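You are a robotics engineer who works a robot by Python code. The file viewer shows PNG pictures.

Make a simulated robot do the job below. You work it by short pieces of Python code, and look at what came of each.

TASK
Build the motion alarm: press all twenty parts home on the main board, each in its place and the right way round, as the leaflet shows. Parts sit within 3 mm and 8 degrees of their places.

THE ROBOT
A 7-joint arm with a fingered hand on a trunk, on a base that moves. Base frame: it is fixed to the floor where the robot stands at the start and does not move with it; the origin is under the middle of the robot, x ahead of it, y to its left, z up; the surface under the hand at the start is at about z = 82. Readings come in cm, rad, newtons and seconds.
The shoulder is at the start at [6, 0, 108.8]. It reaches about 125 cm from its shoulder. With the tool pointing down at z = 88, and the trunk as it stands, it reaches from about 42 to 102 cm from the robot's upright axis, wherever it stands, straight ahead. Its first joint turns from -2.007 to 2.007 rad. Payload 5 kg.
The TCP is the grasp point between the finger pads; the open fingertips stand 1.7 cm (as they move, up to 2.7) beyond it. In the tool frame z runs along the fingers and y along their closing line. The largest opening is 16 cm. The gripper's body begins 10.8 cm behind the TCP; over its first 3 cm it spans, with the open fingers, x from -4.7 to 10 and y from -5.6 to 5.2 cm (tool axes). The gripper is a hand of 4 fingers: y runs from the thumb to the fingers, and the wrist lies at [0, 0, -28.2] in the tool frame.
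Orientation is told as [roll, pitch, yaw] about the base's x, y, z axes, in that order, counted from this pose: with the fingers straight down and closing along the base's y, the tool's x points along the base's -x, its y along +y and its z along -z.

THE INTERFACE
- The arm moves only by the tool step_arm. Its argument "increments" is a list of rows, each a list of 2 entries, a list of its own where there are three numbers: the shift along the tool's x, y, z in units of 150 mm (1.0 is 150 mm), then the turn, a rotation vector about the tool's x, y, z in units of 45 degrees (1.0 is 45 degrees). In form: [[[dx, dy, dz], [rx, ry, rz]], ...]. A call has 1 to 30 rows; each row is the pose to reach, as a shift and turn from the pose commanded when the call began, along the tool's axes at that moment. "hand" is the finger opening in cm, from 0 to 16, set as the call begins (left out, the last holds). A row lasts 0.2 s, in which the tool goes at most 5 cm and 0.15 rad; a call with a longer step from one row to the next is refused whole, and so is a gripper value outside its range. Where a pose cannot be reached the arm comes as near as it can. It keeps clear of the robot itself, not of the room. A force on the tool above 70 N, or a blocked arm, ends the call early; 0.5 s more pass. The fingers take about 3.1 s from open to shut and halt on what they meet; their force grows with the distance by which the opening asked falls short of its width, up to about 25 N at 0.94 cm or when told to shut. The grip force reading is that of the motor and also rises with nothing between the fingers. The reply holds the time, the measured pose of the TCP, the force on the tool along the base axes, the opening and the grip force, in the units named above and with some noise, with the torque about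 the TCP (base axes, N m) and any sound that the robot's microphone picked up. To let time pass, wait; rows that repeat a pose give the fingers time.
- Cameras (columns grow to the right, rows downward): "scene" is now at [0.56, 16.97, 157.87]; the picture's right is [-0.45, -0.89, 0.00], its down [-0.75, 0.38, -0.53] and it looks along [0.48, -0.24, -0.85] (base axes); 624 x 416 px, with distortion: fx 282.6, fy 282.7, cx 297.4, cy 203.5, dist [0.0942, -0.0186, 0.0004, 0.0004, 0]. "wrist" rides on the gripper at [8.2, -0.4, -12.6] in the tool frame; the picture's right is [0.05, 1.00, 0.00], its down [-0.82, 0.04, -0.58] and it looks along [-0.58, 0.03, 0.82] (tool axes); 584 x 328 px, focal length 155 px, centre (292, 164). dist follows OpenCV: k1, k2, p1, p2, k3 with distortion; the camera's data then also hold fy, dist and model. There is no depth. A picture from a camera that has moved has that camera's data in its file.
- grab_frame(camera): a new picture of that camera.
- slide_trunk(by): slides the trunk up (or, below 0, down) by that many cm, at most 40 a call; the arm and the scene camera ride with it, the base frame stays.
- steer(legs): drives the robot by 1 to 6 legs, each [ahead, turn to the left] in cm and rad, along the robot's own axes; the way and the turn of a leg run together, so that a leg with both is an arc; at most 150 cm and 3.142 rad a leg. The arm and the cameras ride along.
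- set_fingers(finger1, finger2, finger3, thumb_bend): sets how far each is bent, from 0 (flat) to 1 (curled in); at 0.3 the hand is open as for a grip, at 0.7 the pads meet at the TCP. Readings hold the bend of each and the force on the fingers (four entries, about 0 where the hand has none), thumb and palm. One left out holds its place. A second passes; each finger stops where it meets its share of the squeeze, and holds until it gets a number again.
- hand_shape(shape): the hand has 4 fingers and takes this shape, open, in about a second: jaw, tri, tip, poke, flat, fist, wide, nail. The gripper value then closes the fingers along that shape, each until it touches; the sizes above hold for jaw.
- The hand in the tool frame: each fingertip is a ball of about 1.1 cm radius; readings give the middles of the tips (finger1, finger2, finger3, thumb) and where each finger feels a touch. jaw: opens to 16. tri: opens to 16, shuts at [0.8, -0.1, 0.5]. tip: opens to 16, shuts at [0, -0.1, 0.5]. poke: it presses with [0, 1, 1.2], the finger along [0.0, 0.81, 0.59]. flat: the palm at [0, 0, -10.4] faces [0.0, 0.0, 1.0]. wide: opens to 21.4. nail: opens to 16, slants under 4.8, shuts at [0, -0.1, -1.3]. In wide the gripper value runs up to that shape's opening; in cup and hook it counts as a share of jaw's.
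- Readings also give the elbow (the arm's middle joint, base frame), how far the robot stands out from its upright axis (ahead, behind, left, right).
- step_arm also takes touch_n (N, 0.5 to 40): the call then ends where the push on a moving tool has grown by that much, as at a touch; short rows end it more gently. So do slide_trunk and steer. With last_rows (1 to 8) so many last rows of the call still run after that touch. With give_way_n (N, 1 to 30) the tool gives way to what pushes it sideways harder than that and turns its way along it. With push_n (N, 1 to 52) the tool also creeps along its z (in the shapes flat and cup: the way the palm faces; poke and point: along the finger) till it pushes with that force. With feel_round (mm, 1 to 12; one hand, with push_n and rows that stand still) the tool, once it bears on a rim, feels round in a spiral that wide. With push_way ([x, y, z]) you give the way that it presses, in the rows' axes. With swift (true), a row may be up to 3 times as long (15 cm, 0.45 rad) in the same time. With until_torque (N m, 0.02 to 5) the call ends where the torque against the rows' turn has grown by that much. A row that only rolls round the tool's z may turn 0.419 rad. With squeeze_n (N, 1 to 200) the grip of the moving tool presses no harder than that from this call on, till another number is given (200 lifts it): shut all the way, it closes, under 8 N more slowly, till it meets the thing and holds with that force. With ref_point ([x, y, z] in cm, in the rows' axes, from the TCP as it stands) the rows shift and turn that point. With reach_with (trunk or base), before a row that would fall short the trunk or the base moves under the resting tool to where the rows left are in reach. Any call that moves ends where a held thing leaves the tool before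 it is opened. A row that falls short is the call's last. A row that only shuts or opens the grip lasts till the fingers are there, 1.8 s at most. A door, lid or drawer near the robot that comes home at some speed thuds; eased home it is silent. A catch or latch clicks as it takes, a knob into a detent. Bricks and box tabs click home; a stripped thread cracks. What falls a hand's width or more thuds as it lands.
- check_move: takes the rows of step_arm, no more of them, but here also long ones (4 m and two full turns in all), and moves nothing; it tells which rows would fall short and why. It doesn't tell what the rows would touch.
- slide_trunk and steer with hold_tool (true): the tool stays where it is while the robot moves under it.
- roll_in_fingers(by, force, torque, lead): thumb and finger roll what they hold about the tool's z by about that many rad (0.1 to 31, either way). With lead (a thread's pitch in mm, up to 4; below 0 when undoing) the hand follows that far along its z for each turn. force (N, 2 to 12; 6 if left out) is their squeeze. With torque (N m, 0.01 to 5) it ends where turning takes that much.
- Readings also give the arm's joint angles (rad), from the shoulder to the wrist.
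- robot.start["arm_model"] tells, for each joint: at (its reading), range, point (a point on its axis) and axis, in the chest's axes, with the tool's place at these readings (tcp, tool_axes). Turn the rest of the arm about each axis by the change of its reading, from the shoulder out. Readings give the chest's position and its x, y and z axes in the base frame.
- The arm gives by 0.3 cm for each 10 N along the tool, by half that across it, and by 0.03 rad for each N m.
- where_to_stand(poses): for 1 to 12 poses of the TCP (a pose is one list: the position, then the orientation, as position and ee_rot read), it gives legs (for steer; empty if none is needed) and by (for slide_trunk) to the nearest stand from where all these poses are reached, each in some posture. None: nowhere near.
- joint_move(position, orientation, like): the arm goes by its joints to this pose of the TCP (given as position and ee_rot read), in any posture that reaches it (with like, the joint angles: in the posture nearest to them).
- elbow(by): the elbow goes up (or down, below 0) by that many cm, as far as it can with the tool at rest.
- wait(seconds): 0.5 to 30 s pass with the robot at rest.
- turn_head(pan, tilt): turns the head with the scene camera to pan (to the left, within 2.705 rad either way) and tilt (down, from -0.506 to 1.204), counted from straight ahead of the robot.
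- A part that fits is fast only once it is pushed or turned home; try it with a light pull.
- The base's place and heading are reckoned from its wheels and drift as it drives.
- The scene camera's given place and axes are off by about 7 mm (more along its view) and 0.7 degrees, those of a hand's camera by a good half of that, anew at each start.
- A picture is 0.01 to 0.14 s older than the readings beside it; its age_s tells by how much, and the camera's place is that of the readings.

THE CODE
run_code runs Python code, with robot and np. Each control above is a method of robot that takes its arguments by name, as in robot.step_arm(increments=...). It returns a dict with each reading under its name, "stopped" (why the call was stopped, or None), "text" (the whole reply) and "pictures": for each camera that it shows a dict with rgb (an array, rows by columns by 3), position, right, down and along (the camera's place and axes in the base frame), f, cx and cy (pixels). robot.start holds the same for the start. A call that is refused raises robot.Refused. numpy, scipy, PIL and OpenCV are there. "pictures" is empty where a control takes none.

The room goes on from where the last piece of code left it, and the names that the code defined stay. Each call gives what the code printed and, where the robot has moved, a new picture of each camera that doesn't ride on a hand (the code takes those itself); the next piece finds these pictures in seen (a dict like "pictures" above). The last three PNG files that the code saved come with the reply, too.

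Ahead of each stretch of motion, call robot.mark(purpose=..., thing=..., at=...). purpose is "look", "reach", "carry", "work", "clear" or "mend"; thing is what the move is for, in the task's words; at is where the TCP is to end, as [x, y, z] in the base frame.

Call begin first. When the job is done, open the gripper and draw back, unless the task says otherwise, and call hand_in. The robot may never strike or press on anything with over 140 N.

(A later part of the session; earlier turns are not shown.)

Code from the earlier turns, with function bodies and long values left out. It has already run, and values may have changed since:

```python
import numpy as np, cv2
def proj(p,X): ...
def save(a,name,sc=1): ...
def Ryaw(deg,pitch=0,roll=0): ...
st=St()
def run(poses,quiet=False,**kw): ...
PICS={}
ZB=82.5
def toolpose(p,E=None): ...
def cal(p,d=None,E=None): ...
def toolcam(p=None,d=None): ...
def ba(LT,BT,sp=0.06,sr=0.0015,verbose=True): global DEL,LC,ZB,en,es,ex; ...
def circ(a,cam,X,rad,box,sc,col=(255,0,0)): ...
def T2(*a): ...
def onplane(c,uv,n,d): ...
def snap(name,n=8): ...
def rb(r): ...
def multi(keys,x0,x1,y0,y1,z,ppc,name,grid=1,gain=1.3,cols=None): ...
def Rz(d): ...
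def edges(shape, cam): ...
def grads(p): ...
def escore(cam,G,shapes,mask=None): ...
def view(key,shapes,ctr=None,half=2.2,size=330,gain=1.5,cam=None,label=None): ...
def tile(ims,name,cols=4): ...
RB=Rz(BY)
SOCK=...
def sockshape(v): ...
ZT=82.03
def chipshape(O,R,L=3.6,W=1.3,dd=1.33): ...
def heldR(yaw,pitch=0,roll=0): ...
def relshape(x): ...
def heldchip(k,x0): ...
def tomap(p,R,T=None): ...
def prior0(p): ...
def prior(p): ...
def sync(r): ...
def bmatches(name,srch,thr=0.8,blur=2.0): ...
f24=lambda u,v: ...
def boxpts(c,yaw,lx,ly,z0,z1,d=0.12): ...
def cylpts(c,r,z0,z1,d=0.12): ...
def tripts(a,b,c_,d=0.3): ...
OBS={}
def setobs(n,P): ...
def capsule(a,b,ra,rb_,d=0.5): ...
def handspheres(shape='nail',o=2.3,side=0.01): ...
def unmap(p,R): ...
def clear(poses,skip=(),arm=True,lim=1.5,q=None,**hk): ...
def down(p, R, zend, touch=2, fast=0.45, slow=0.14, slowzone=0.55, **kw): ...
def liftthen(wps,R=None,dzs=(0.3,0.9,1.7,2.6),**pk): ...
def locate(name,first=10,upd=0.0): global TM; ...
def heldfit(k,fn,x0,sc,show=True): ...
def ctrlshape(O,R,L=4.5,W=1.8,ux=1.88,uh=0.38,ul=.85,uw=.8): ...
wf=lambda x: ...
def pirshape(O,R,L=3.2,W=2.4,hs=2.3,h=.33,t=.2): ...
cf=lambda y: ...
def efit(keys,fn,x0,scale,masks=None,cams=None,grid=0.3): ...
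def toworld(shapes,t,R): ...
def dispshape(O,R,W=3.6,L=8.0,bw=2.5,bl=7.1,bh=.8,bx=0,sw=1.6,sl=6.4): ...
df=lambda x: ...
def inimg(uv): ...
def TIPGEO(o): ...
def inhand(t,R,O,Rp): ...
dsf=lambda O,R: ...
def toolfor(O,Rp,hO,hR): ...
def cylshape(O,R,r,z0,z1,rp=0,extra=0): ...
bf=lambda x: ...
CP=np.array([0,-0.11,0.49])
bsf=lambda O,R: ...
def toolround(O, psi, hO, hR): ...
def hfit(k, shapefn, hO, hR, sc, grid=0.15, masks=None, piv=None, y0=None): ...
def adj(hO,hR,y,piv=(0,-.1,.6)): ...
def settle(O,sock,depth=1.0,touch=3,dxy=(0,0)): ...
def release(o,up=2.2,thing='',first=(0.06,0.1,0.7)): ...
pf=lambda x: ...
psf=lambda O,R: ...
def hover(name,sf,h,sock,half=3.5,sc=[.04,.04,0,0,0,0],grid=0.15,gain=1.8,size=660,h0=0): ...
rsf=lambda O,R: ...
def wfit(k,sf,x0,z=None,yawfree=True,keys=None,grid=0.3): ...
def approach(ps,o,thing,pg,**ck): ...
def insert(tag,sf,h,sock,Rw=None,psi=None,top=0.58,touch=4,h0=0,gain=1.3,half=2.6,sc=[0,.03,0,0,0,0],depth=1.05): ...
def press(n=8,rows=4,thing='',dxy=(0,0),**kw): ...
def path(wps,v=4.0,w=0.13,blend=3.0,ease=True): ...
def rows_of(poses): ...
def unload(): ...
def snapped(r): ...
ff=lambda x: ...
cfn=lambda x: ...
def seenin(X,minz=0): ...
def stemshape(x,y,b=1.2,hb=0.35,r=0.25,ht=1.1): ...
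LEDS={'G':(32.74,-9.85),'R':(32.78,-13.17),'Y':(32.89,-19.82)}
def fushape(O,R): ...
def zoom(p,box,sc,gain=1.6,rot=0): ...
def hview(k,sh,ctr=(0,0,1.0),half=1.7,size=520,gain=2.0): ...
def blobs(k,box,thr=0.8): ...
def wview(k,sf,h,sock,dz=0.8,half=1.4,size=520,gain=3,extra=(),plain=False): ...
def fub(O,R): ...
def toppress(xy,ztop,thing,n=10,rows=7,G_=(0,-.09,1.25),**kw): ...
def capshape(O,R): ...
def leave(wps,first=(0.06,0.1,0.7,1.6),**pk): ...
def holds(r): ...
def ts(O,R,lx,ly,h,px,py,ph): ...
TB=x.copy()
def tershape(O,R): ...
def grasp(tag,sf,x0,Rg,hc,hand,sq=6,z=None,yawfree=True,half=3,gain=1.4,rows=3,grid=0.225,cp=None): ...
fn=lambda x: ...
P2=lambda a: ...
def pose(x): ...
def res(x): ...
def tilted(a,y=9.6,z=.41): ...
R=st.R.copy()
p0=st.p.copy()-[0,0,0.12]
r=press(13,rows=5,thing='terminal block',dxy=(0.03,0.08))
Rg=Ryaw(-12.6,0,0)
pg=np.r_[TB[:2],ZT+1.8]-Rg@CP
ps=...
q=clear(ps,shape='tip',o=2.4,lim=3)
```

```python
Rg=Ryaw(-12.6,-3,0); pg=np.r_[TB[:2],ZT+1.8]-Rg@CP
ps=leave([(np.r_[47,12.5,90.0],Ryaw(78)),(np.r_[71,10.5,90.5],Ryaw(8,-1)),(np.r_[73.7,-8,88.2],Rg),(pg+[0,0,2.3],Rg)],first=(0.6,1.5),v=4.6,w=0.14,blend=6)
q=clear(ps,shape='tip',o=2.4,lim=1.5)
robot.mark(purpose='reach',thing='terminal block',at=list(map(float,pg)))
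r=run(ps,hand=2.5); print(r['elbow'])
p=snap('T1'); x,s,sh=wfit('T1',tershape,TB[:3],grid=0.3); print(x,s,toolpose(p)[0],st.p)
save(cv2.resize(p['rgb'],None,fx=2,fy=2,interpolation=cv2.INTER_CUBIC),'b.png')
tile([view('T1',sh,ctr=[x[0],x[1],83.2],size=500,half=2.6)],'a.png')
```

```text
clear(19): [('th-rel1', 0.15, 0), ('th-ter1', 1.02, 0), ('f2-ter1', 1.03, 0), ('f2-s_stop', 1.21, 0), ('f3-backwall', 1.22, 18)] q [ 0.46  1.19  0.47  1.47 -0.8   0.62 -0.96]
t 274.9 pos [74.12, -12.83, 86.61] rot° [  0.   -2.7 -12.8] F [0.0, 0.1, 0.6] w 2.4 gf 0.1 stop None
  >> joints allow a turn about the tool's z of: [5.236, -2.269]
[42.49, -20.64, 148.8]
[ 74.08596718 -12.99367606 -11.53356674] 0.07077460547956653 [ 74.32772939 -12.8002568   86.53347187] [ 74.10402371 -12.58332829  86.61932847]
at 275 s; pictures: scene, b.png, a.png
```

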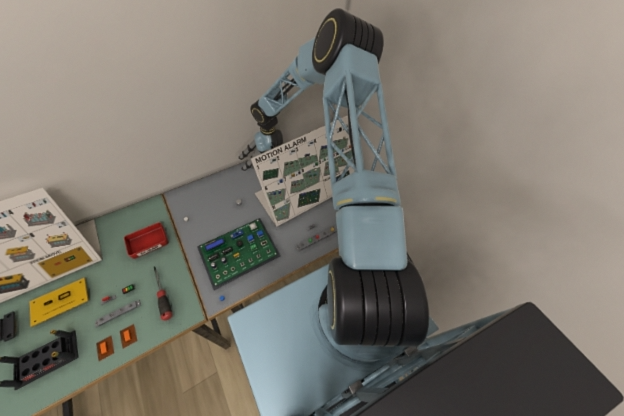

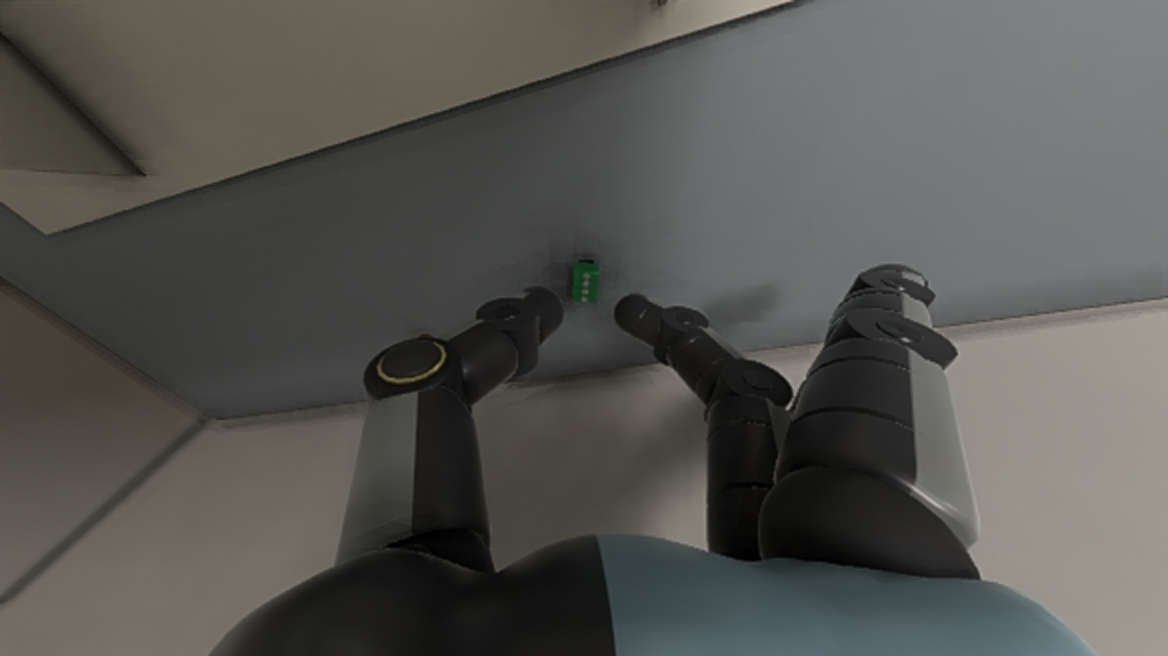

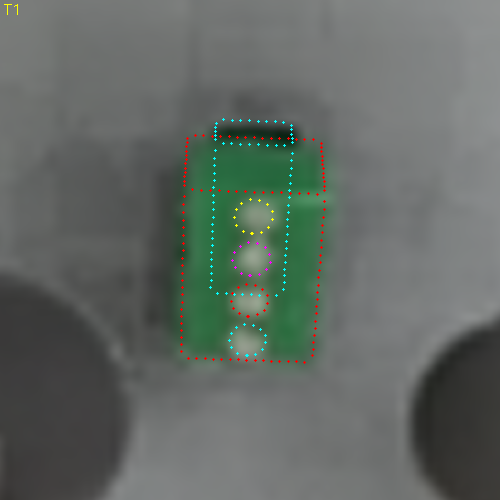

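```python
Rg=Ryaw(-12,-3,0)
hU,ims,r=grasp('T',tershape,x,Rg,1.83,0.2,sq=6,half=2.5,gain=1.9)
tile(ims,'a.png')
# second terminal socket, seen from the same side as it will be at the placing
ks=['S4','S5','S7','S9','S10','P4','P5']
fn=lambda x:[('box',np.array([x[0],x[1],ZB]),RB,x[2],x[3],0,x[4])]
x2,s=efit(ks,fn,[39.77,6.33,1.39,2.28,.5],[.03,.03,.03,.03,.03],grid=0); print(np.round(x2,3),s)
ks2=['P0','P4','P5','P8','O4','O5','Q4','R4']
x1,s=efit(ks2[1:4]+ks2[6:],fn,[39.7,10.53,1.39,2.28,.5],[.03,.03,.03,.03,.03],grid=0); print(np.round(x1,3),s)
tile([view(k,fn(x2),size=380,half=1.8,gain=1.5) for k in('S4','S7','S10','P0')]+[view(k,fn(x1),size=380,half=1.8,gain=1.5) for k in('P4','P8','R4','S4')],'b.png',4)
```

```text
t 276.1 pos [74.08, -12.68, 84.3] rot° [ -0.1  -3.2 -12. ] F [-0.2, 0.1, -0.4] w 2.4 gf 0.1 stop None
  >> joints allow a turn about the tool's z of: [5.236, -2.269]
   err [-0.08 -0.03  0.13] 0.079
t 277.2 pos [74.05, -12.84, 84.43] rot° [ -0.1  -3.2 -12. ] F [-0.4, 0.1, -0.7] w 0.98 gf 6.4 stop None
  >> mean force: [-0.13, -0.08, 0.37]
  >> touch: [-, [0.05, 0.71, 0.61], -, [0.07, -0.67, 0.54]]
  >> joints allow a turn about the tool's z of: [5.236, -2.269]
   tips [0.15, 1.51, 0.61] [0.04, -1.79, 0.32] ff [0.0, 3.7, 0.0, 0.0, 3.7, 0.1] T [0.0, 0.0, -0.04]
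   part [ 74.18 -12.88  -9.64] in hand [ 0.1  -0.02  2.37] 0.075
[39.775  6.364  1.37   2.24   0.541] 0.2169226833901777
[39.708 10.564  1.385  2.251  0.48 ] 0.1852599282694913
at 277 s; pictures: scene, a.png, b.png
```

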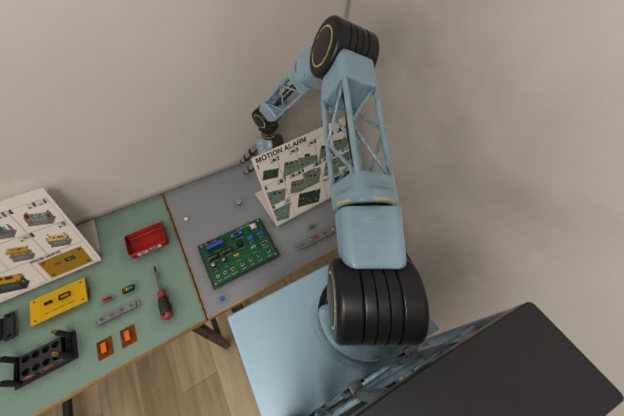

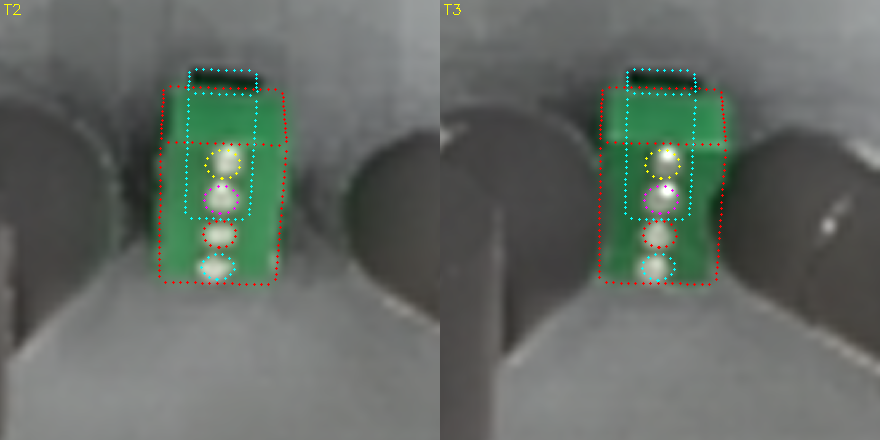

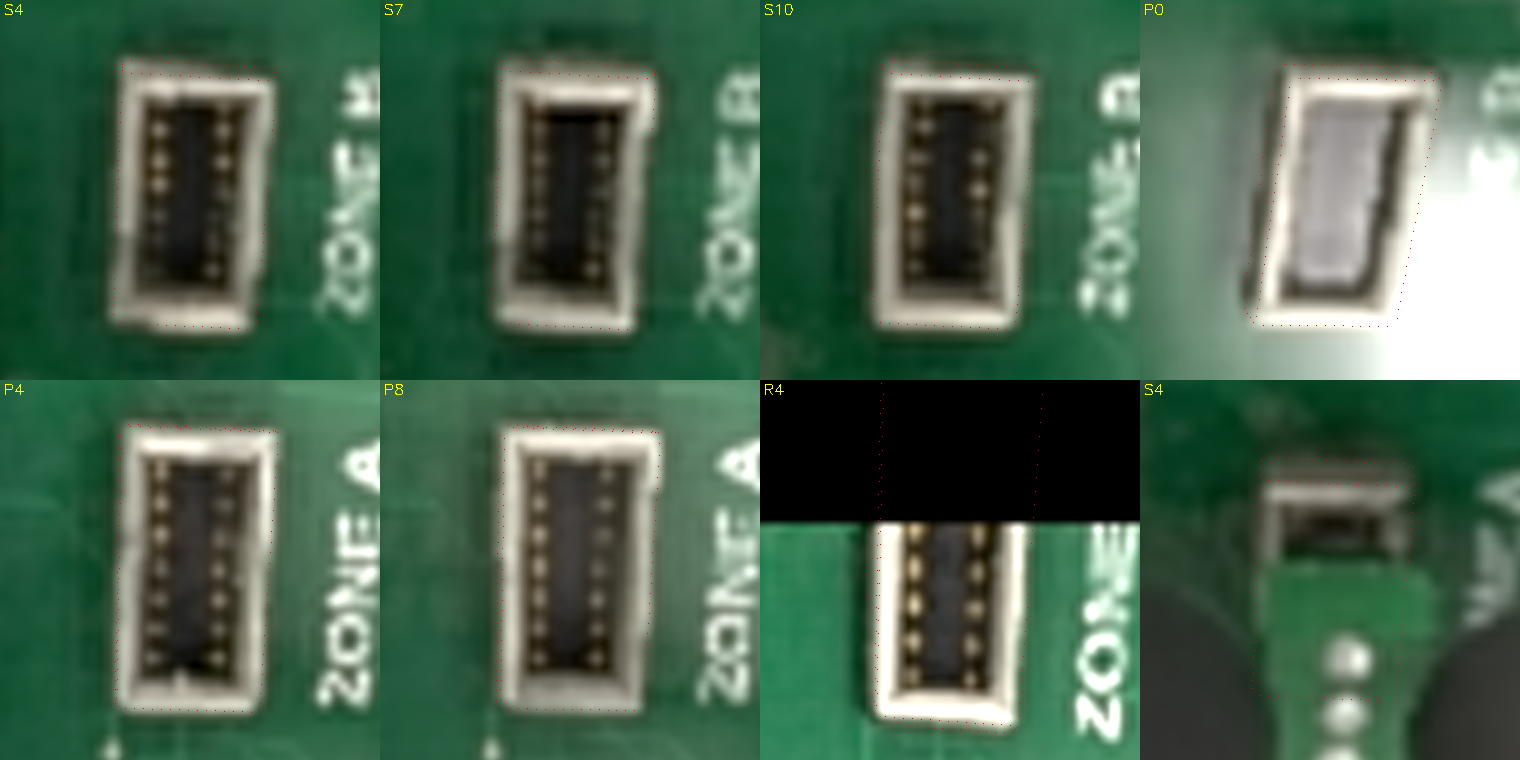

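```python
SOCK['ter1'][1:6]=[39.708,10.57,1.38,2.25,.52]; SOCK['ter2'][1:6]=[39.775,6.375,1.38,2.25,.52]
setobs('terB',None)
hU=inhand(st.p,st.R,np.r_[74.18,-12.87,ZT],Rz(-11.7))
pp,Rp=toolfor(np.r_[SOCK['ter2'][1:3],ZB+0.56+0.8],Rz(91),*hU)
ps=liftthen([(np.r_[73.5,-8,88.6],st.R),(np.r_[71,11,90.3],Ryaw(8,-3)),(np.r_[49,12.5,90.0],Ryaw(68,-3)),(np.r_[40.6,6.9,89.0],Rp),(pp,Rp)],dzs=(0.04,0.25,0.75,1.6),v=4.4,w=0.135,blend=6)
clear(ps,shape='tip',o=1.1,side=.26,lim=3)
print([np.round(p-[0,0,2.4],1) for p,_ in ps[-6:]])
```

```text
clear(22): [('th-rel2', 0.61, 21), ('f1-table', 0.68, 0), ('f2-table', 0.71, 0), ('th-table', 0.84, 0), ('f3-table', 1.02, 0), ('f2-s_ter2', 1.64, 21), ('f2-s_delay', 1.73, 21), ('th-s_ter2', 1.82, 21), ('th-s_rel2', 1.83, 21), ('f3-backwall', 1.89, 0), ('f2-board', 2.03, 21), ('th-rel1', 2.13, 21), ('th-board', 2.16, 21), ('f2-rel1', 2.19, 18), ('f2-ter1', 2.41, 19), ('f2-rel2', 2.56, 19), ('th-ter1', 2.56, 21), ('th-pir', 2.68, 18), ('wrist-backwall', 2.76, 3), ('th-s_rel1', 2.84, 21), ('f1-ter1', 2.84, 17), ('f2-s_ter1', 2.95, 21)] q [ 0.3   0.98  0.44  2.36 -2.02  0.34 -1.17]
[array([51.3, 12.2, 87.6]), array([48.5, 11.6, 87.5]), array([45.7, 10.3, 87.2]), array([42.9,  8.5, 86.8]), array([40.5,  6.8, 86.1]), array([39.8,  6.3, 84.9])]
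at 277 s; pictures: none, as the robot has not moved
```

```python
robot.mark(purpose='carry',thing='terminal block',at=list(map(float,pp-[0,0,1.0])))
r=run(ps); rb(r)
h2,B,im=hover('T4',tershape,hU,'ter2',sc=[.04,.04,0,1.5,1.5,1.],h0=0,gain=1.8,half=2.8,size=520)
tile([im,hview('T3',tershape(*hU),ctr=(0,0,1.2),half=1.8),hview('T4',tershape(*hU),ctr=(0,0,1.2),half=1.8),hview('T4',tershape(*h2),ctr=(0,0,1.2),half=1.8)],'a.png',2)
```

```text
t 282.1 pos [39.5, 6.41, 87.64] rot° [ 0.2 -3.6 90.5] F [-0.2, 0.1, -0.4] w 0.98 gf 5.8 stop None
  >> touch: [-, [-0.05, 0.68, 0.51], -, [-0.01, -0.69, 0.57]]
  >> joints allow a turn about the tool's z of: [4.712, -2.793]
   tips [0.15, 1.51, 0.61] [0.04, -1.79, 0.32] ff [0.0, 5.4, 0.0, 0.1, 5.5, 0.0] T [0.0, -0.01, -0.01]
T4 n 12 res 0.16 E [-0.12  0.    0.1 ] [ 0.0003  0.0005 -0.0019] tcp [39.55  6.42 87.64] [ 0.19 -3.67 90.48]
T4 held corr [-0.04 -0.    0.    2.87 -1.71  1.43] 0.098
   foot [39.64  6.56 85.26] [-2.5 -2.2 89.2] err [-0.13  0.19] over board 1.65
at 282 s; pictures: scene, a.png
```

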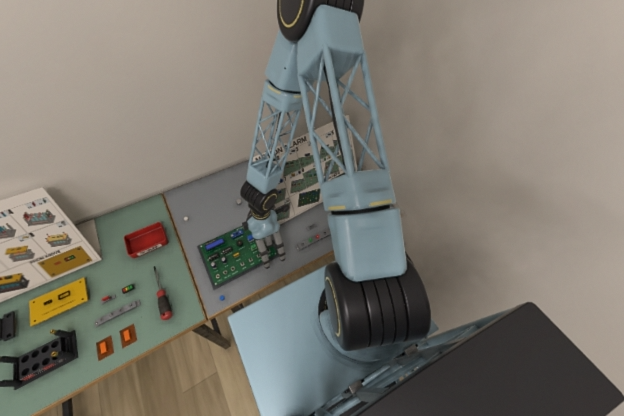

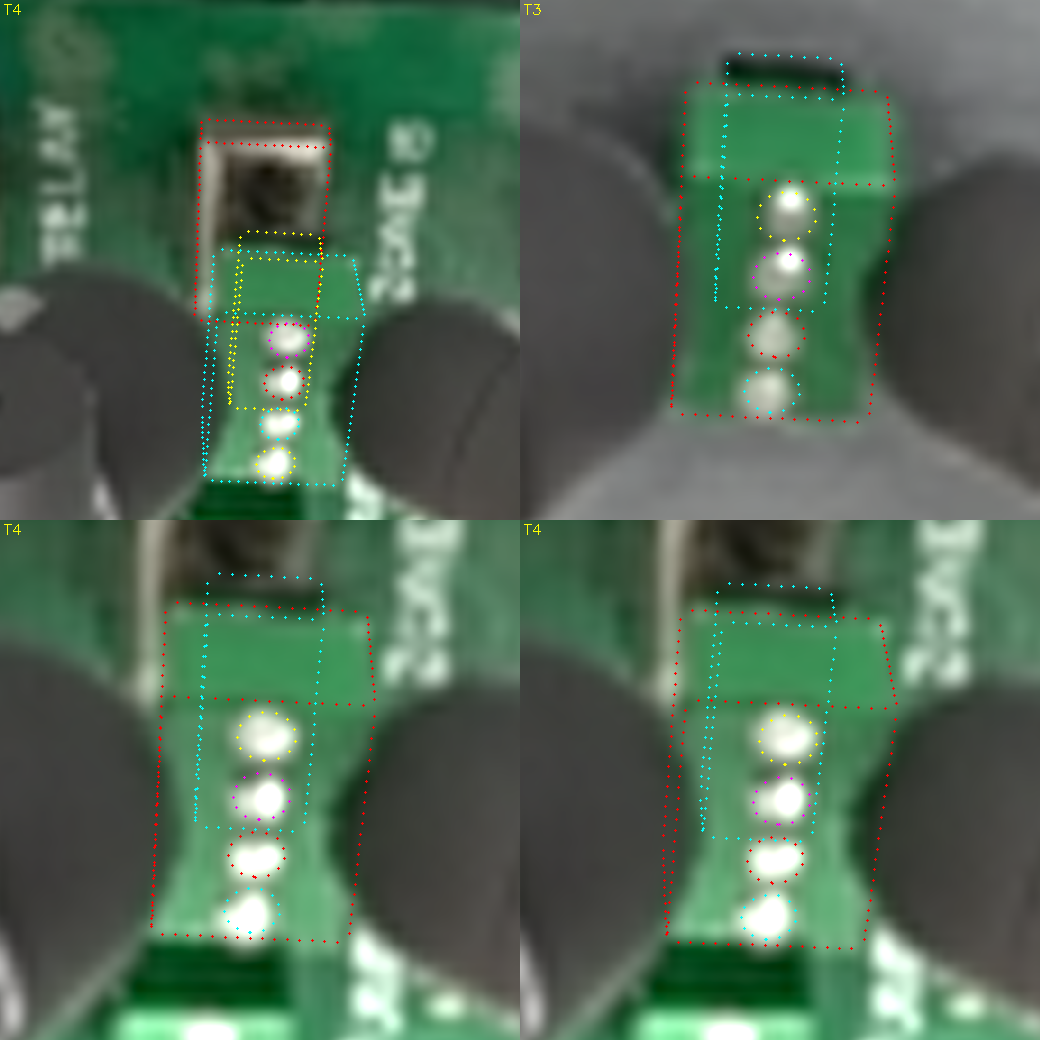

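```python
hU2=adj(*hU,[-.02,0.0,-.01,0.5,0,0.7])
r,B,ims=insert('T',tershape,hU2,'ter2',Rw=Rz(91),top=0.52,h0=0,touch=3,gain=1.8,sc=[0,.01,0,0,0,0],depth=0.85)
tile(ims,'a.png')
```

```text
T5 n 13 res 0.13 E [-0.11 -0.03  0.09] [ 0.0005 -0.     -0.0013] tcp [39.69  6.33 86.74] [ 0.31 -3.13 91.74]
T5 held corr [ 0.   -0.01  0.    0.    0.    0.  ] 0.093
   foot [39.71  6.38 84.38] [-0.   0.1 91.3] err [-0.07  0.01] over board 0.76
t 284.5 pos [39.68, 6.36, 86.42] rot° [ 0.2 -3.1 91.7] F [-0.9, -1.6, 0.3] w 0.99 gf 6.1 stop stopped in row 4: the force on the tool changed by as much as was asked; the commanded pose now lies on the row's line, as far along as the tool got
  >> touch: [-, [-0.02, 0.69, 0.55], -, [0.06, -0.85, 0.58]]
  >> joints allow a turn about the tool's z of: [4.712, -2.793]
  >> stopped in row 4: the force on the tool changed by as much as was asked; the commanded pose now lies on the row's line, as far along as the tool got
   tips [0.15, 1.51, 0.61] [-0.05, -1.71, 0.35] ff [0.0, 6.0, 0.0, 0.0, 6.4, 0.0] T [-0.02, -0.01, -0.03]
T6 n 12 res 0.13 E [-0.07 -0.02  0.09] [ 0.001   0.0019 -0.001 ] tcp [39.75  6.28 86.46] [ 0.28 -3.16 91.72]
T6 held corr [ 0. -0.  0.  0.  0.  0.] 0.103
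   foot [39.76  6.33 84.1 ] [-0.1  0.1 91.3] err [-0.01 -0.04] over board 0.48
at 284 s; pictures: scene, a.png
```

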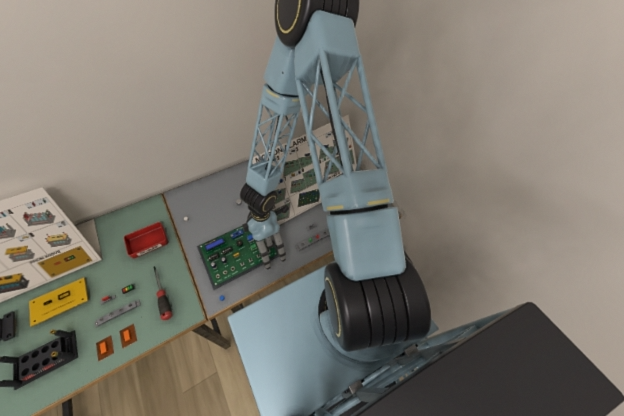

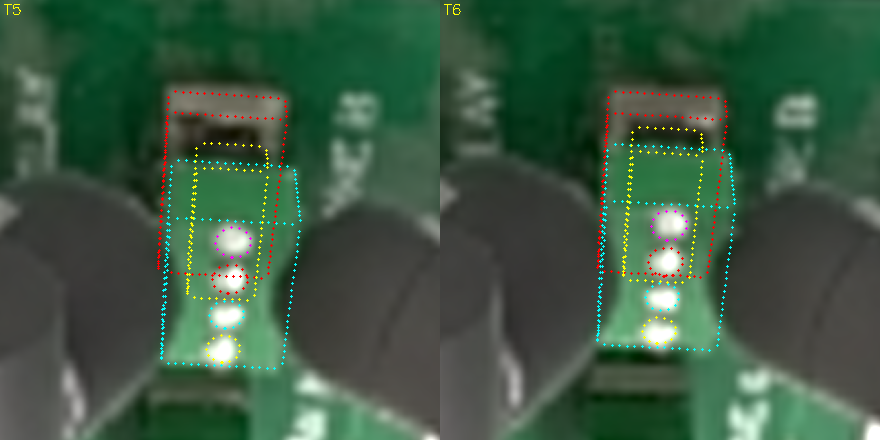

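```python
r=press(5,rows=4,thing='terminal block',dxy=(0,-0.02))
h2,B,im=hover('T7',tershape,hU2,'ter2',sc=[0,.01,0,0,0,0],grid=0,gain=1.8,half=2.0,size=520)
tile([im]+[wview(k,tershape,hU2,'ter2',plain=True,dz=.5) for k in('T5','T6','T7')],'a.png',2)
```

```text
t 285.5 pos [39.72, 6.31, 86.31] rot° [ 0.1 -3.1 91.7] F [0.4, 0.3, 2.3] w 0.94 gf 5.8 stop None
  >> mean force: [0.25, -0.54, 1.96]
  >> touch: [-, [0.04, 0.76, 0.62], -, [-0.04, -1.3, 0.49]]
  >> joints allow a turn about the tool's z of: [4.712, -2.793]
   tips [0.15, 1.51, 0.61] [-0.05, -1.71, 0.35] ff [0.0, 5.7, 0.1, 0.0, 9.3, 0.0] T [-0.01, -0.07, -0.01]
T7 n 11 res 0.11 E [-0.1   0.04  0.11] [-0.0002  0.0008 -0.0006] tcp [39.69  6.3  86.34] [ 0.16 -3.09 91.76]
T7 held corr [ 0. -0.  0.  0.  0.  0.] 0.109
   foot [39.72  6.35 83.98] [-0.2  0.2 91.3] err [-0.06 -0.03] over board 0.36
at 286 s; pictures: scene, a.png
```

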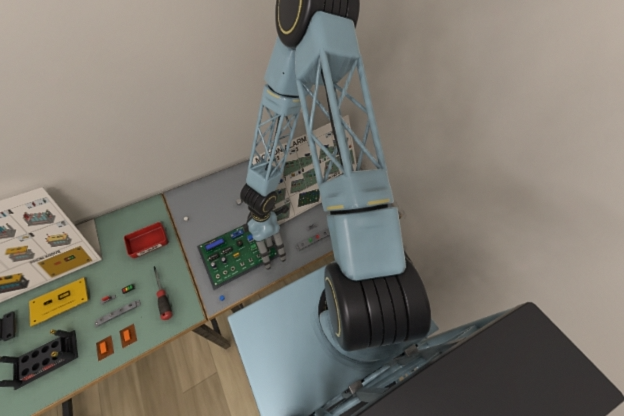

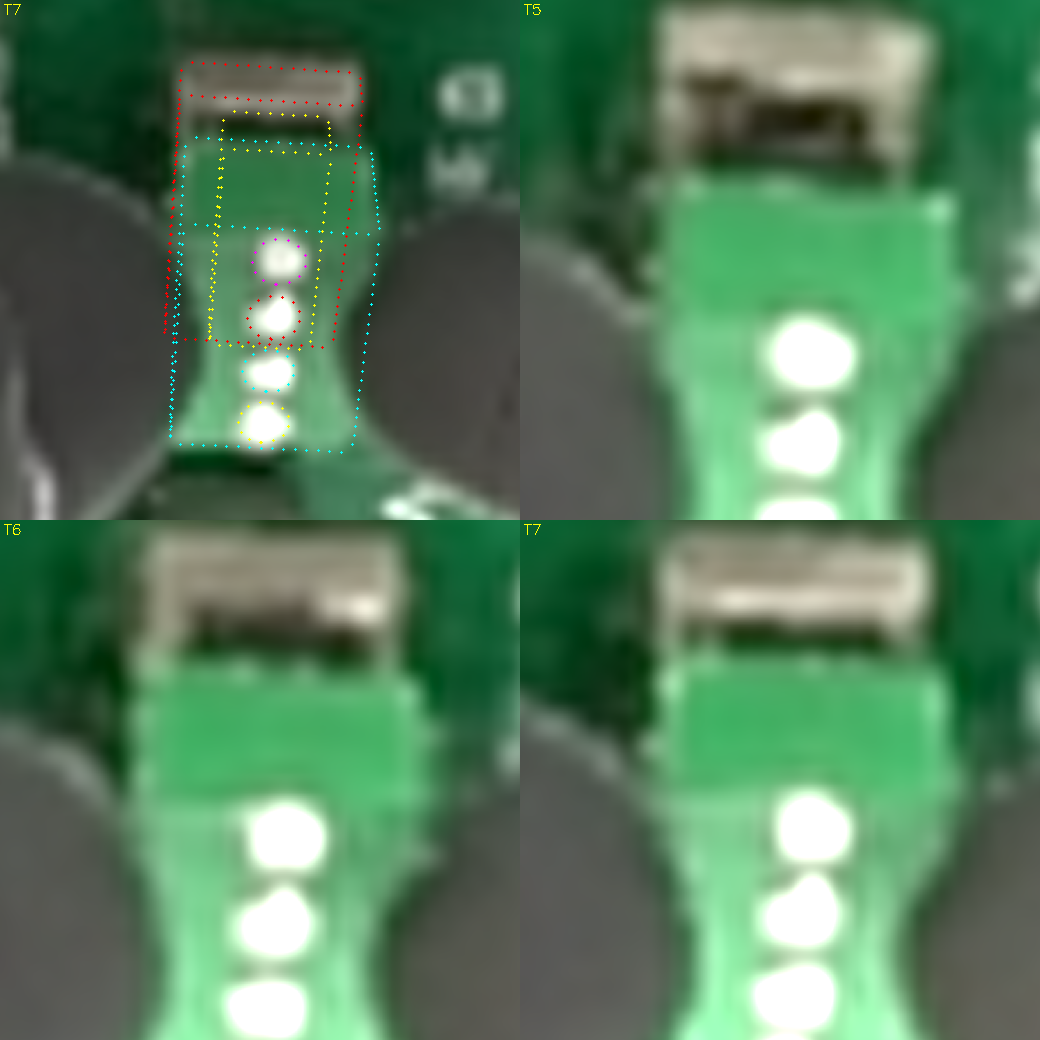

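```python
R=st.R.copy(); p0=st.p.copy(); G_=np.array([0,-.1,1.8])
pt=np.r_[SOCK['ter2'][1:3],ZB+1.9]-R@G_; print(p0,pt)
robot.mark(purpose='work',thing='terminal block',at=list(map(float,pt-[0,0,.15])))
r=run([(p0+[0,0,-.03],R),(p0+[-.05,0,.03],R),(p0+[-.08,0,.55],R),(pt+[0,0,.25],R)],hand=1.65)
p=snap('T8'); t,R_=locate('T8')
tile([view('T8',sockshape(SOCK['ter2'])+tershape(np.r_[SOCK['ter2'][1:3],ZB+.05],Rz(91)),size=520,half=2.4,gain=1.8),view('T8',[],ctr=np.r_[SOCK['ter2'][1:3],ZB],size=520,half=2.4,gain=1.8)],'a.png')
```

```text
[39.69404338  6.3031527  86.34122002] [39.68291869  6.27503414 87.311341  ]
t 287.4 pos [39.53, 6.28, 87.27] rot° [ 0.2 -3.1 91.7] F [0.4, -0.3, -0.6] w 1.75 gf 0.0 stop None
  >> joints allow a turn about the tool's z of: [4.712, -2.793]
T8 n 15 res 0.22 E [-0.09  0.08  0.08] [ 0.0002 -0.0004 -0.0014] tcp [39.58  6.37 87.3 ] [ 0.13 -3.14 91.72]
at 287 s; pictures: scene, a.png
```

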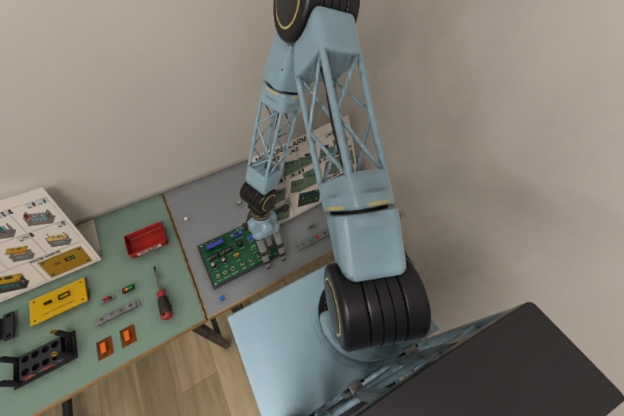

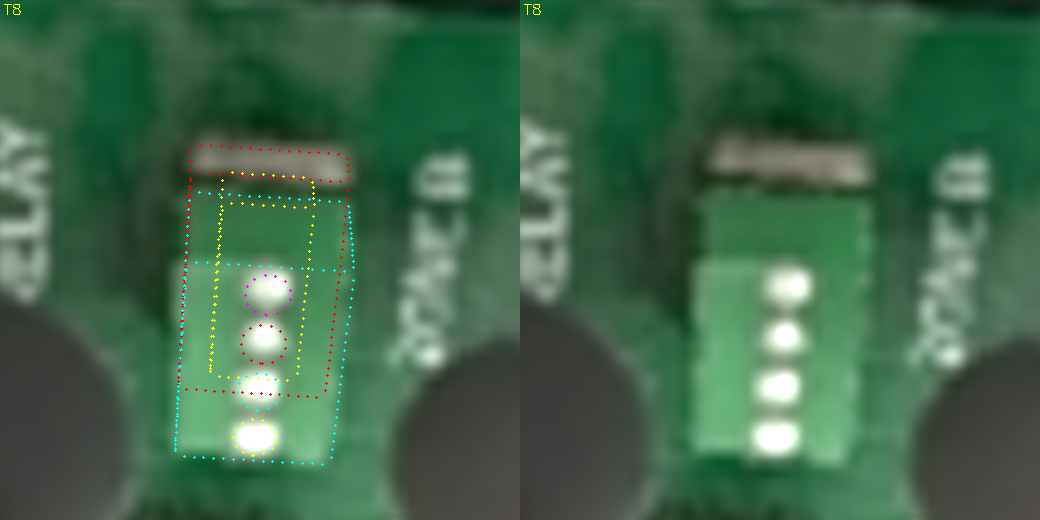

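```python
st.p,st.R=toolpose(PICS['T8']); st.p=st.p+[0,0,0]; R=st.R.copy()
p=np.r_[pt[:2],st.p[2]+0.1]
r=run([(p,R)]*7,push_n=12,push_way=list(R.T@[0,0,-1.]),hand=0,squeeze_n=10); rb(r)
p=snap('T9'); locate('T9')
# LEDs in the strip
ims=[]
def ledshape(O,R,r=0.42,h=1.1): return [('cyl',O,R,r,0,h)]
for n,c in LEDS.items():
    L_=[k for a,k,_ in seenin([*c,83.5]) if k in('P1','P2','Q1','Q2','R1','R2','C4','S1','S2','B1','C1')]
    ims+=[view(k,[('cyl',np.r_[c,82.85],np.eye(3),.5,0,1.5)],ctr=[*c,83.6],size=260,half=1.5,gain=1.6) for k in (L_*2)[:6]]
tile(ims,'a.png',6)
```

```text
t 289.3 pos [39.53, 6.33, 86.95] rot° [ 0.2 -3.2 91.7] F [-1.3, -1.3, 13.1] w 0.02 gf 10.3 stop None
  >> mean force: [-0.55, -0.12, 5.27]
  >> touch: [-, [0.03, 0.32, 0.99], -, -]
  >> joints allow a turn about the tool's z of: [4.712, -2.793]
  >> heard: snap
   tips [0.02, 0.8, 0.62] [-0.01, -0.99, 0.4] ff [0.0, 14.7, 0.1, 0.1, 0.0, 0.1] T [-0.03, 0.0, -0.02]
T9 n 11 res 0.2 E [-0.06  0.04  0.1 ] [-0.0002 -0.0004 -0.0015] tcp [39.62  6.29 86.99] [ 0.17 -3.09 91.74]
at 289 s; pictures: scene, a.png
```

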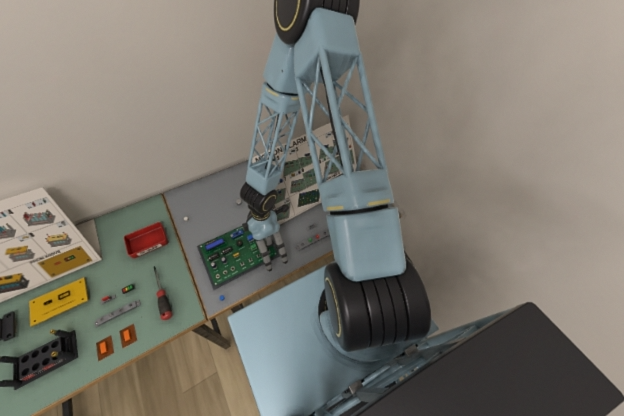

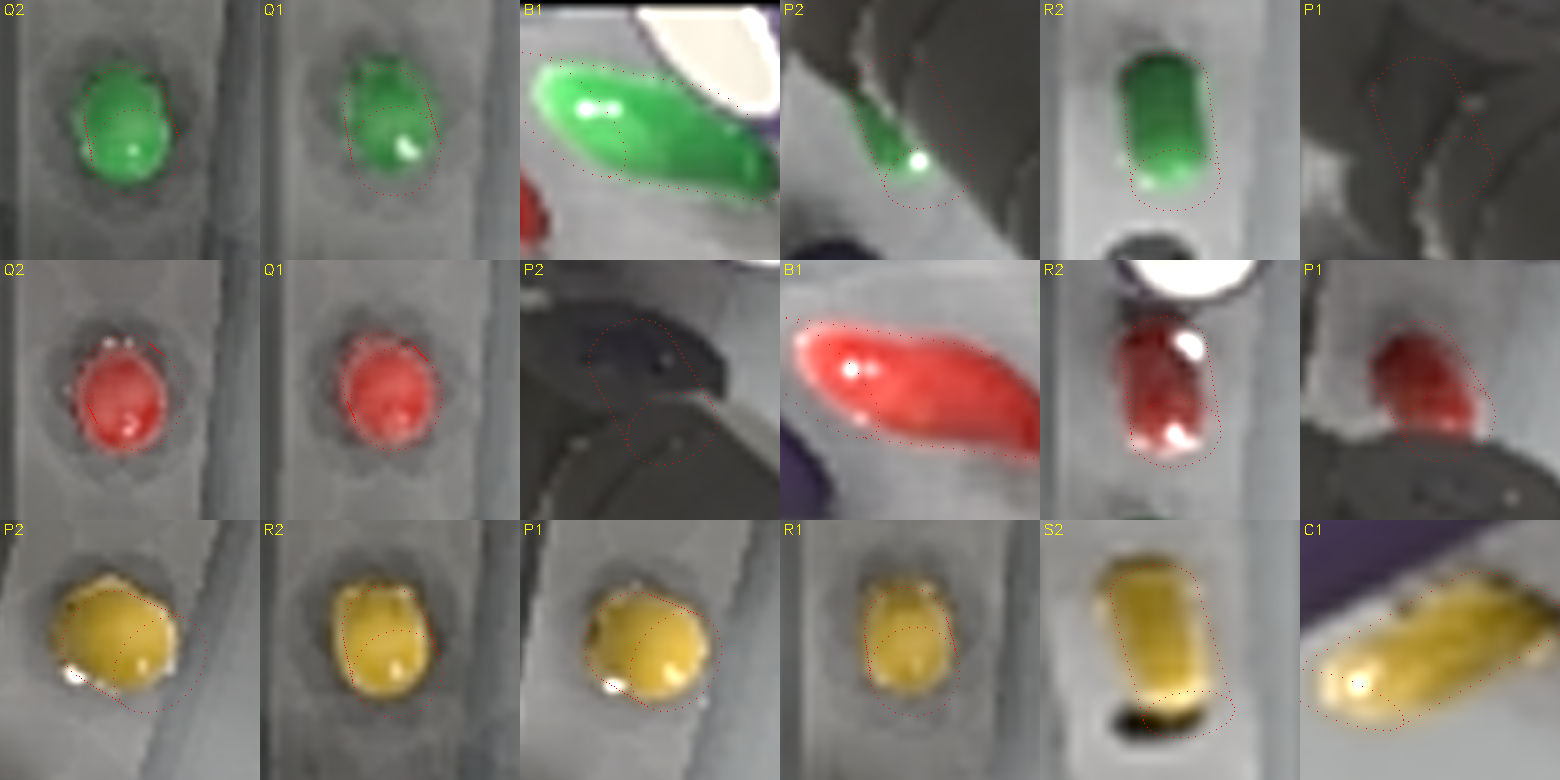

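```python
setobs('ter2',boxpts((39.775,6.36),91,1.96,1.38,ZB+.5,ZB+1.78))
def ledpts(c,z0):
    P=[cylpts(c,.5,z0,z0+1.0)]
    for a in np.radians([20,40,60,80]): t=np.linspace(0,6.28,16); P.append(np.c_[c[0]+.5*np.cos(a)*np.cos(t),c[1]+.5*np.cos(a)*np.sin(t),0*t+z0+1+.5*np.sin(a)])
    return np.vstack(P)
def minclear(p,R,skip,**hk):
    S=handspheres(**hk); best=(9,'')
    for n,s in S.items():
        C=p+s[:,:3]@R.T
        for o,t in OBS.items():
            if o in skip or (o in('board','bbase') and n in('th','f2')): continue
            d=(t.query(C)[0]-s[:,3]).min()
            if d<best[0]: best=(round(float(d),2),n+'-'+o)
    return best
def scan(n,zc,o,roll=3,psis=range(-180,180,15)):
    out=[]
    for psi in psis:
        R=Ryaw(psi,0,roll); p=np.r_[SOCK[n][1:3],zc]-R@CP
        a=minclear(p,R,('s_'+n,),shape='tip',o=o,side=.28); out.append((psi,)+a)
    print(n,[o for o in out if o[1]>0.05])
tmp=[]
for n in('ledR','ledY','ledG'):
    scan(n,ZB+.52+1.35,1.4); setobs('tmp'+n,ledpts(SOCK[n][1:3],ZB+.52)); tmp.append('tmp'+n)
for n in('arm','test','stop'):
    scan(n,ZB+.45+1.35,2.0); setobs('tmp'+n,cylpts(SOCK[n][1:3],.8,ZB+.45,ZB+1.7)); tmp.append('tmp'+n)
scan('delay',ZB+.45+1.6,2.6)
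for n in tmp: setobs(n,None)
```

```text
ledR [(-150, 0.42, 'f2-s_ledY'), (-60, 0.17, 'f2-capA'), (-45, 0.67, 'th-s_ledY'), (-30, 0.37, 'th-s_ledY'), (-15, 0.19, 'th-s_ledY'), (0, 0.14, 'th-s_ledY'), (15, 0.17, 'th-s_ledY'), (30, 0.33, 'th-s_ledY'), (45, 0.28, 'th-capB'), (120, 0.08, 'th-capA'), (135, 0.76, 'f2-s_ledY'), (150, 0.45, 'f2-s_ledY'), (165, 0.21, 'f1-s_arm')]
ledY [(-135, 0.15, 'f2-capB'), (45, 0.07, 'th-capB'), (105, 0.13, 'th-capA')]
ledG [(45, 0.39, 'f2-tmpledY'), (60, 0.62, 'th-fuse'), (75, 0.65, 'th-capB')]
arm [(30, 0.38, 'th-s_test'), (45, 0.8, 'th-s_test'), (60, 0.52, 'th-fuse'), (120, 0.13, 'th-fuse'), (135, 0.53, 'th-fuse'), (150, 0.41, 'th-tmpledG')]
test [(-75, 0.42, 'f1-chip2'), (45, 0.23, 'th-ter1'), (75, 0.32, 'th-ter1'), (90, 0.87, 'th-ter1'), (105, 1.26, 'th-fuse'), (120, 0.79, 'th-fuse'), (135, 0.28, 'th-tmparm')]
stop [(-120, 0.07, 'f2-ter1'), (45, 0.34, 'f2-tmptest'), (135, 0.27, 'th-ter1')]
delay [(-150, 0.23, 'th-tmpstop'), (-135, 0.56, 'f2-ter2'), (30, 0.35, 'f3-tmparm'), (45, 0.42, 'th-ter2'), (135, 0.31, 'th-ter2'), (150, 0.31, 'th-tmpstop')]
at 289 s; pictures: none, as the robot has not moved
```

```python
def scan(n,zc,o,roll=3,psis=range(-40,181,5),thr=0.15):
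    out=[]
    for psi in psis:
        R=Ryaw(psi,0,roll); p=np.r_[SOCK[n][1:3],zc]-R@CP
        a=minclear(p,R,('s_'+n,),shape='tip',o=o,side=.28); out.append((psi,)+a)
    print(n,roll,' '.join('%d:%.2f(%s)'%o for o in out if o[1]>thr))
tmp=[]
for n in('ledY','ledR','ledG'):
    for roll in(3,0): scan(n,ZB+.52+1.35,1.4,roll)
    setobs('tmp'+n,ledpts(SOCK[n][1:3],ZB+.52)); tmp.append('tmp'+n)
for n in tmp: setobs(n,None)
def hullshape(O,R,P): return ('hull',O,R,P)
_edges0=globals().get('_edges0',edges)
def edges(shape,cam):
    if shape[0]!='hull': return _edges0(shape,cam)
    W=shape[1]+shape[3]@shape[2].T; uv=proj(cam,W).astype(np.float32); idx=cv2.convexHull(uv,returnPoints=False)[:,0]; H=W[idx]; H2=np.roll(H,-1,0); U=uv[idx]; L=np.linalg.norm(np.roll(U,-1,0)-U,axis=1); s=np.r_[0,np.cumsum(L)]
    t=np.linspace(0,s[-1],44,endpoint=False); i=np.searchsorted(s,t,side='right')-1; a=((t-s[i])/L[i])[:,None]; T=H2[i]-H[i]
    return H[i]+a*T,T/np.linalg.norm(T,axis=1)[:,None]
def ledP(r=.48,h=1.5,rf=.55,hf=.15):
    t=np.linspace(0,2*np.pi,28,endpoint=False); ring=lambda q,z:np.c_[q*np.cos(t),q*np.sin(t),0*t+z]
    return np.vstack([ring(rf,0),ring(rf,hf)]+[ring(r*np.cos(a),h-r+r*np.sin(a)) for a in np.radians([-20,0,15,30,45,60,75,88])])
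ims=[]
for n,ks in(('Y',['P1','P2','R1','R2','S2','C1']),('R',['Q1','Q2','R1','R2','B1']),('G',['Q1','Q2','R2','B1'])):
    fn=lambda x:[hullshape(np.r_[x[:2],82.85],np.eye(3),ledP(x[2],x[3],x[4]))]
    x,s=efit(ks,fn,[LEDS[n][0]+.05,LEDS[n][1],.46,1.5,.54],[.04,.04,.02,.05,.02],grid=.075); print(n,np.round(x,3),round(s,3)); LEDS[n]=tuple(x[:2])
    ims+=[view(k,fn(x),ctr=[*x[:2],83.6],size=260,half=1.5,gain=1.6) for k in (ks*2)[:6]]
tile(ims,'a.png',6)
```

```text
ledY 3 -30:0.35(f2-capA) -25:0.29(th-s_ledG) -20:0.23(th-s_ledG) -15:0.19(th-s_ledG) -10:0.16(th-s_ledG) 15:0.18(th-s_ledG) 20:0.21(th-s_ledG) 25:0.27(th-s_ledG) 30:0.34(th-s_ledG) 35:0.42(th-s_ledG) 40:0.32(th-capB) 150:0.31(th-capA) 155:0.29(th-s_ledR) 160:0.18(f1-s_test) 170:0.16(th-s_ledR)
ledY 0 -30:0.23(f2-capA) -25:0.29(f2-s_ledR) -20:0.23(f2-s_ledR) -15:0.18(f2-s_ledR) 15:0.16(f2-s_ledR) 20:0.20(f2-s_ledR) 25:0.26(f2-s_ledR) 30:0.33(f2-s_ledR) 35:0.42(f2-s_ledR) 40:0.36(th-capB) 105:0.23(th-capB) 145:0.26(th-capA) 150:0.37(f2-s_ledG) 155:0.26(f1-s_test)
ledR 3 -40:0.17(th-tmpledY) 45:0.24(th-tmpledY) 50:0.30(th-capB) 55:0.19(th-capA) 125:0.32(th-capA) 130:0.56(th-capA) 135:0.45(f2-tmpledY) 140:0.29(f2-tmpledY)
ledR 0 -40:0.19(th-tmpledY) 45:0.26(th-tmpledY) 50:0.42(th-tmpledY) 55:0.22(th-capA) 125:0.34(th-capA) 130:0.57(th-capA) 135:0.44(f2-tmpledY) 140:0.27(f2-tmpledY)
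ledG 3 40:0.23(f2-tmpledY) 45:0.39(f2-tmpledY) 50:0.55(f2-tmpledY) 55:0.65(th-fuse) 60:0.62(th-fuse) 65:0.65(th-fuse) 70:0.71(th-fuse) 75:0.65(th-capB) 80:0.40(th-capB) 85:0.16(th-capB)
ledG 0 40:0.21(f2-tmpledY) 45:0.37(f2-tmpledY) 50:0.53(f2-tmpledY) 55:0.69(f2-tmpledY) 60:0.74(th-fuse) 65:0.76(th-fuse) 70:0.82(th-fuse) 75:0.68(th-capB) 80:0.45(th-capB) 85:0.23(th-capB)
Y [ 32.958 -19.903   0.466   1.475   0.503] 0.098
R [ 32.823 -13.073   0.445   1.423   0.491] 0.1
G [32.776 -9.871  0.441  1.434  0.489] 0.095
at 289 s; pictures: a.png
```

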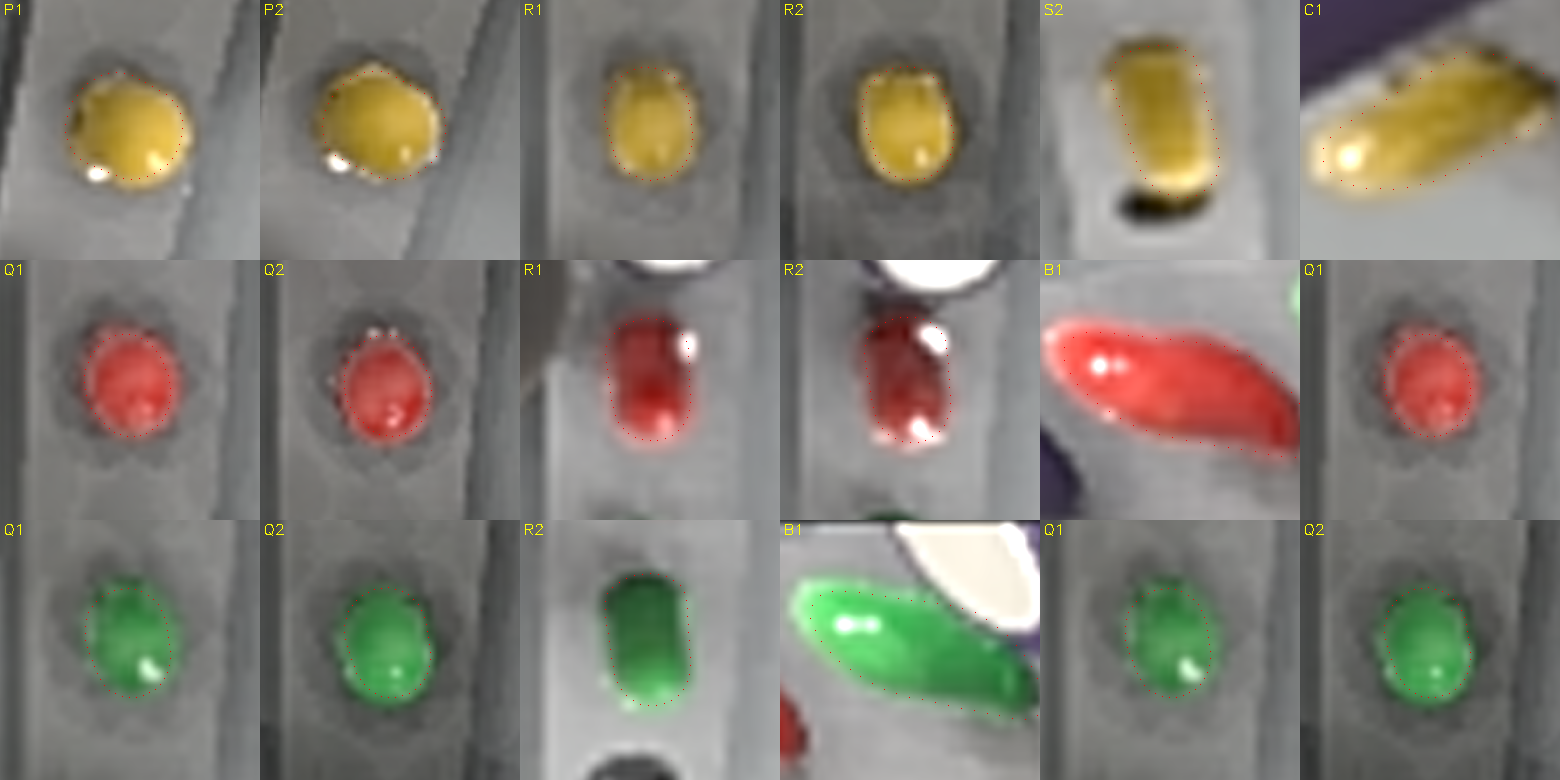

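```python
LP=ledP(.47,1.48,.52)
def ledshape(O,R): return [hullshape(O,R,LP)]
_tw0=globals().get('_tw0',toworld)
for n,c in LEDS.items(): setobs('led'+n,ledpts(c,82.85))
sync(st.r); unload()
Rg=Ryaw(35,0,2); pg=np.r_[LEDS['Y'],82.85+1.36]-Rg@CP
ps=leave([(np.r_[38.5,1,88.6],Ryaw(84,-2)),(np.r_[33.6,-16,87.9],Rg),(pg+[0,0,2.1],Rg)],first=(0.6,1.4),v=4.2,w=0.14,blend=3)
q=clear(ps,shape='tip',o=2.0); clear([(pg,Rg)],shape='tip',o=2.0,q=q); clear([(pg,Rg)],shape='tip',o=.7,side=.28,q=q)
print(robot.check_move(increments=rows_of([ps[5],ps[-1],(pg,Rg)]))['text'])
robot.mark(purpose='reach',thing='yellow LED',at=list(map(float,pg)))
r=run(ps,hand=2.0)
p=snap('U1'); locate('U1'); x,s,sh=wfit('U1',ledshape,[*LEDS['Y'],0],82.85,False); print(x,s,st.p)
tile([view('U1',sh,ctr=[x[0],x[1],83.6],size=500,half=2.6)],'a.png')
```

```text
clear(12): [('th-rel2', 0.16, 0), ('f2-ter2', 0.75, 0), ('th-ter2', 0.77, 0), ('f2-s_delay', 1.2, 0), ('th-s_rel2', 1.46, 0)] q [ 0.88  0.97  0.35  2.37 -2.    0.31 -0.84]
clear(1): [('th-strip', 0.17, 0), ('f2-strip', 0.21, 0), ('th-ledY', 0.5, 0), ('f2-ledY', 0.62, 0), ('th-table', 1.01, 0), ('f2-table', 1.05, 0)] q [ 0.91  1.03  0.37  2.35 -2.05  0.35 -0.81]
clear(1): [('th-ledY', -0.13, 0), ('f2-ledY', -0.02, 0), ('f2-strip', 0.19, 0), ('th-strip', 0.2, 0), ('f2-table', 1.02, 0), ('th-table', 1.04, 0), ('f3-strip', 1.05, 0), ('f3-ledG', 1.23, 0), ('f1-table', 1.34, 0), ('f3-table', 1.34, 0)] q [ 0.91  1.03  0.37  2.35 -2.05  0.35 -0.81]
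every row is in reach
fingertips at the last pose, as now bent (base frame): [[24.2, -12.7, 85.4], [32.4, -19.1, 84.3], [29.1, -9.2, 85.5], [33.4, -20.6, 84.4]]
t 292.2 pos [32.85, -19.71, 86.86] rot° [ 2.2  0.1 34.9] F [-0.1, 0.5, -1.0] w 1.93 gf 0.0 stop None
  >> joints allow a turn about the tool's z of: [4.363, -3.142]
too few 0
[ 33.07687877 -19.88992669   0.        ] 0.09636648564986564 [ 32.90471241 -19.82684752  86.80354045]
at 292 s; pictures: scene, a.png
```

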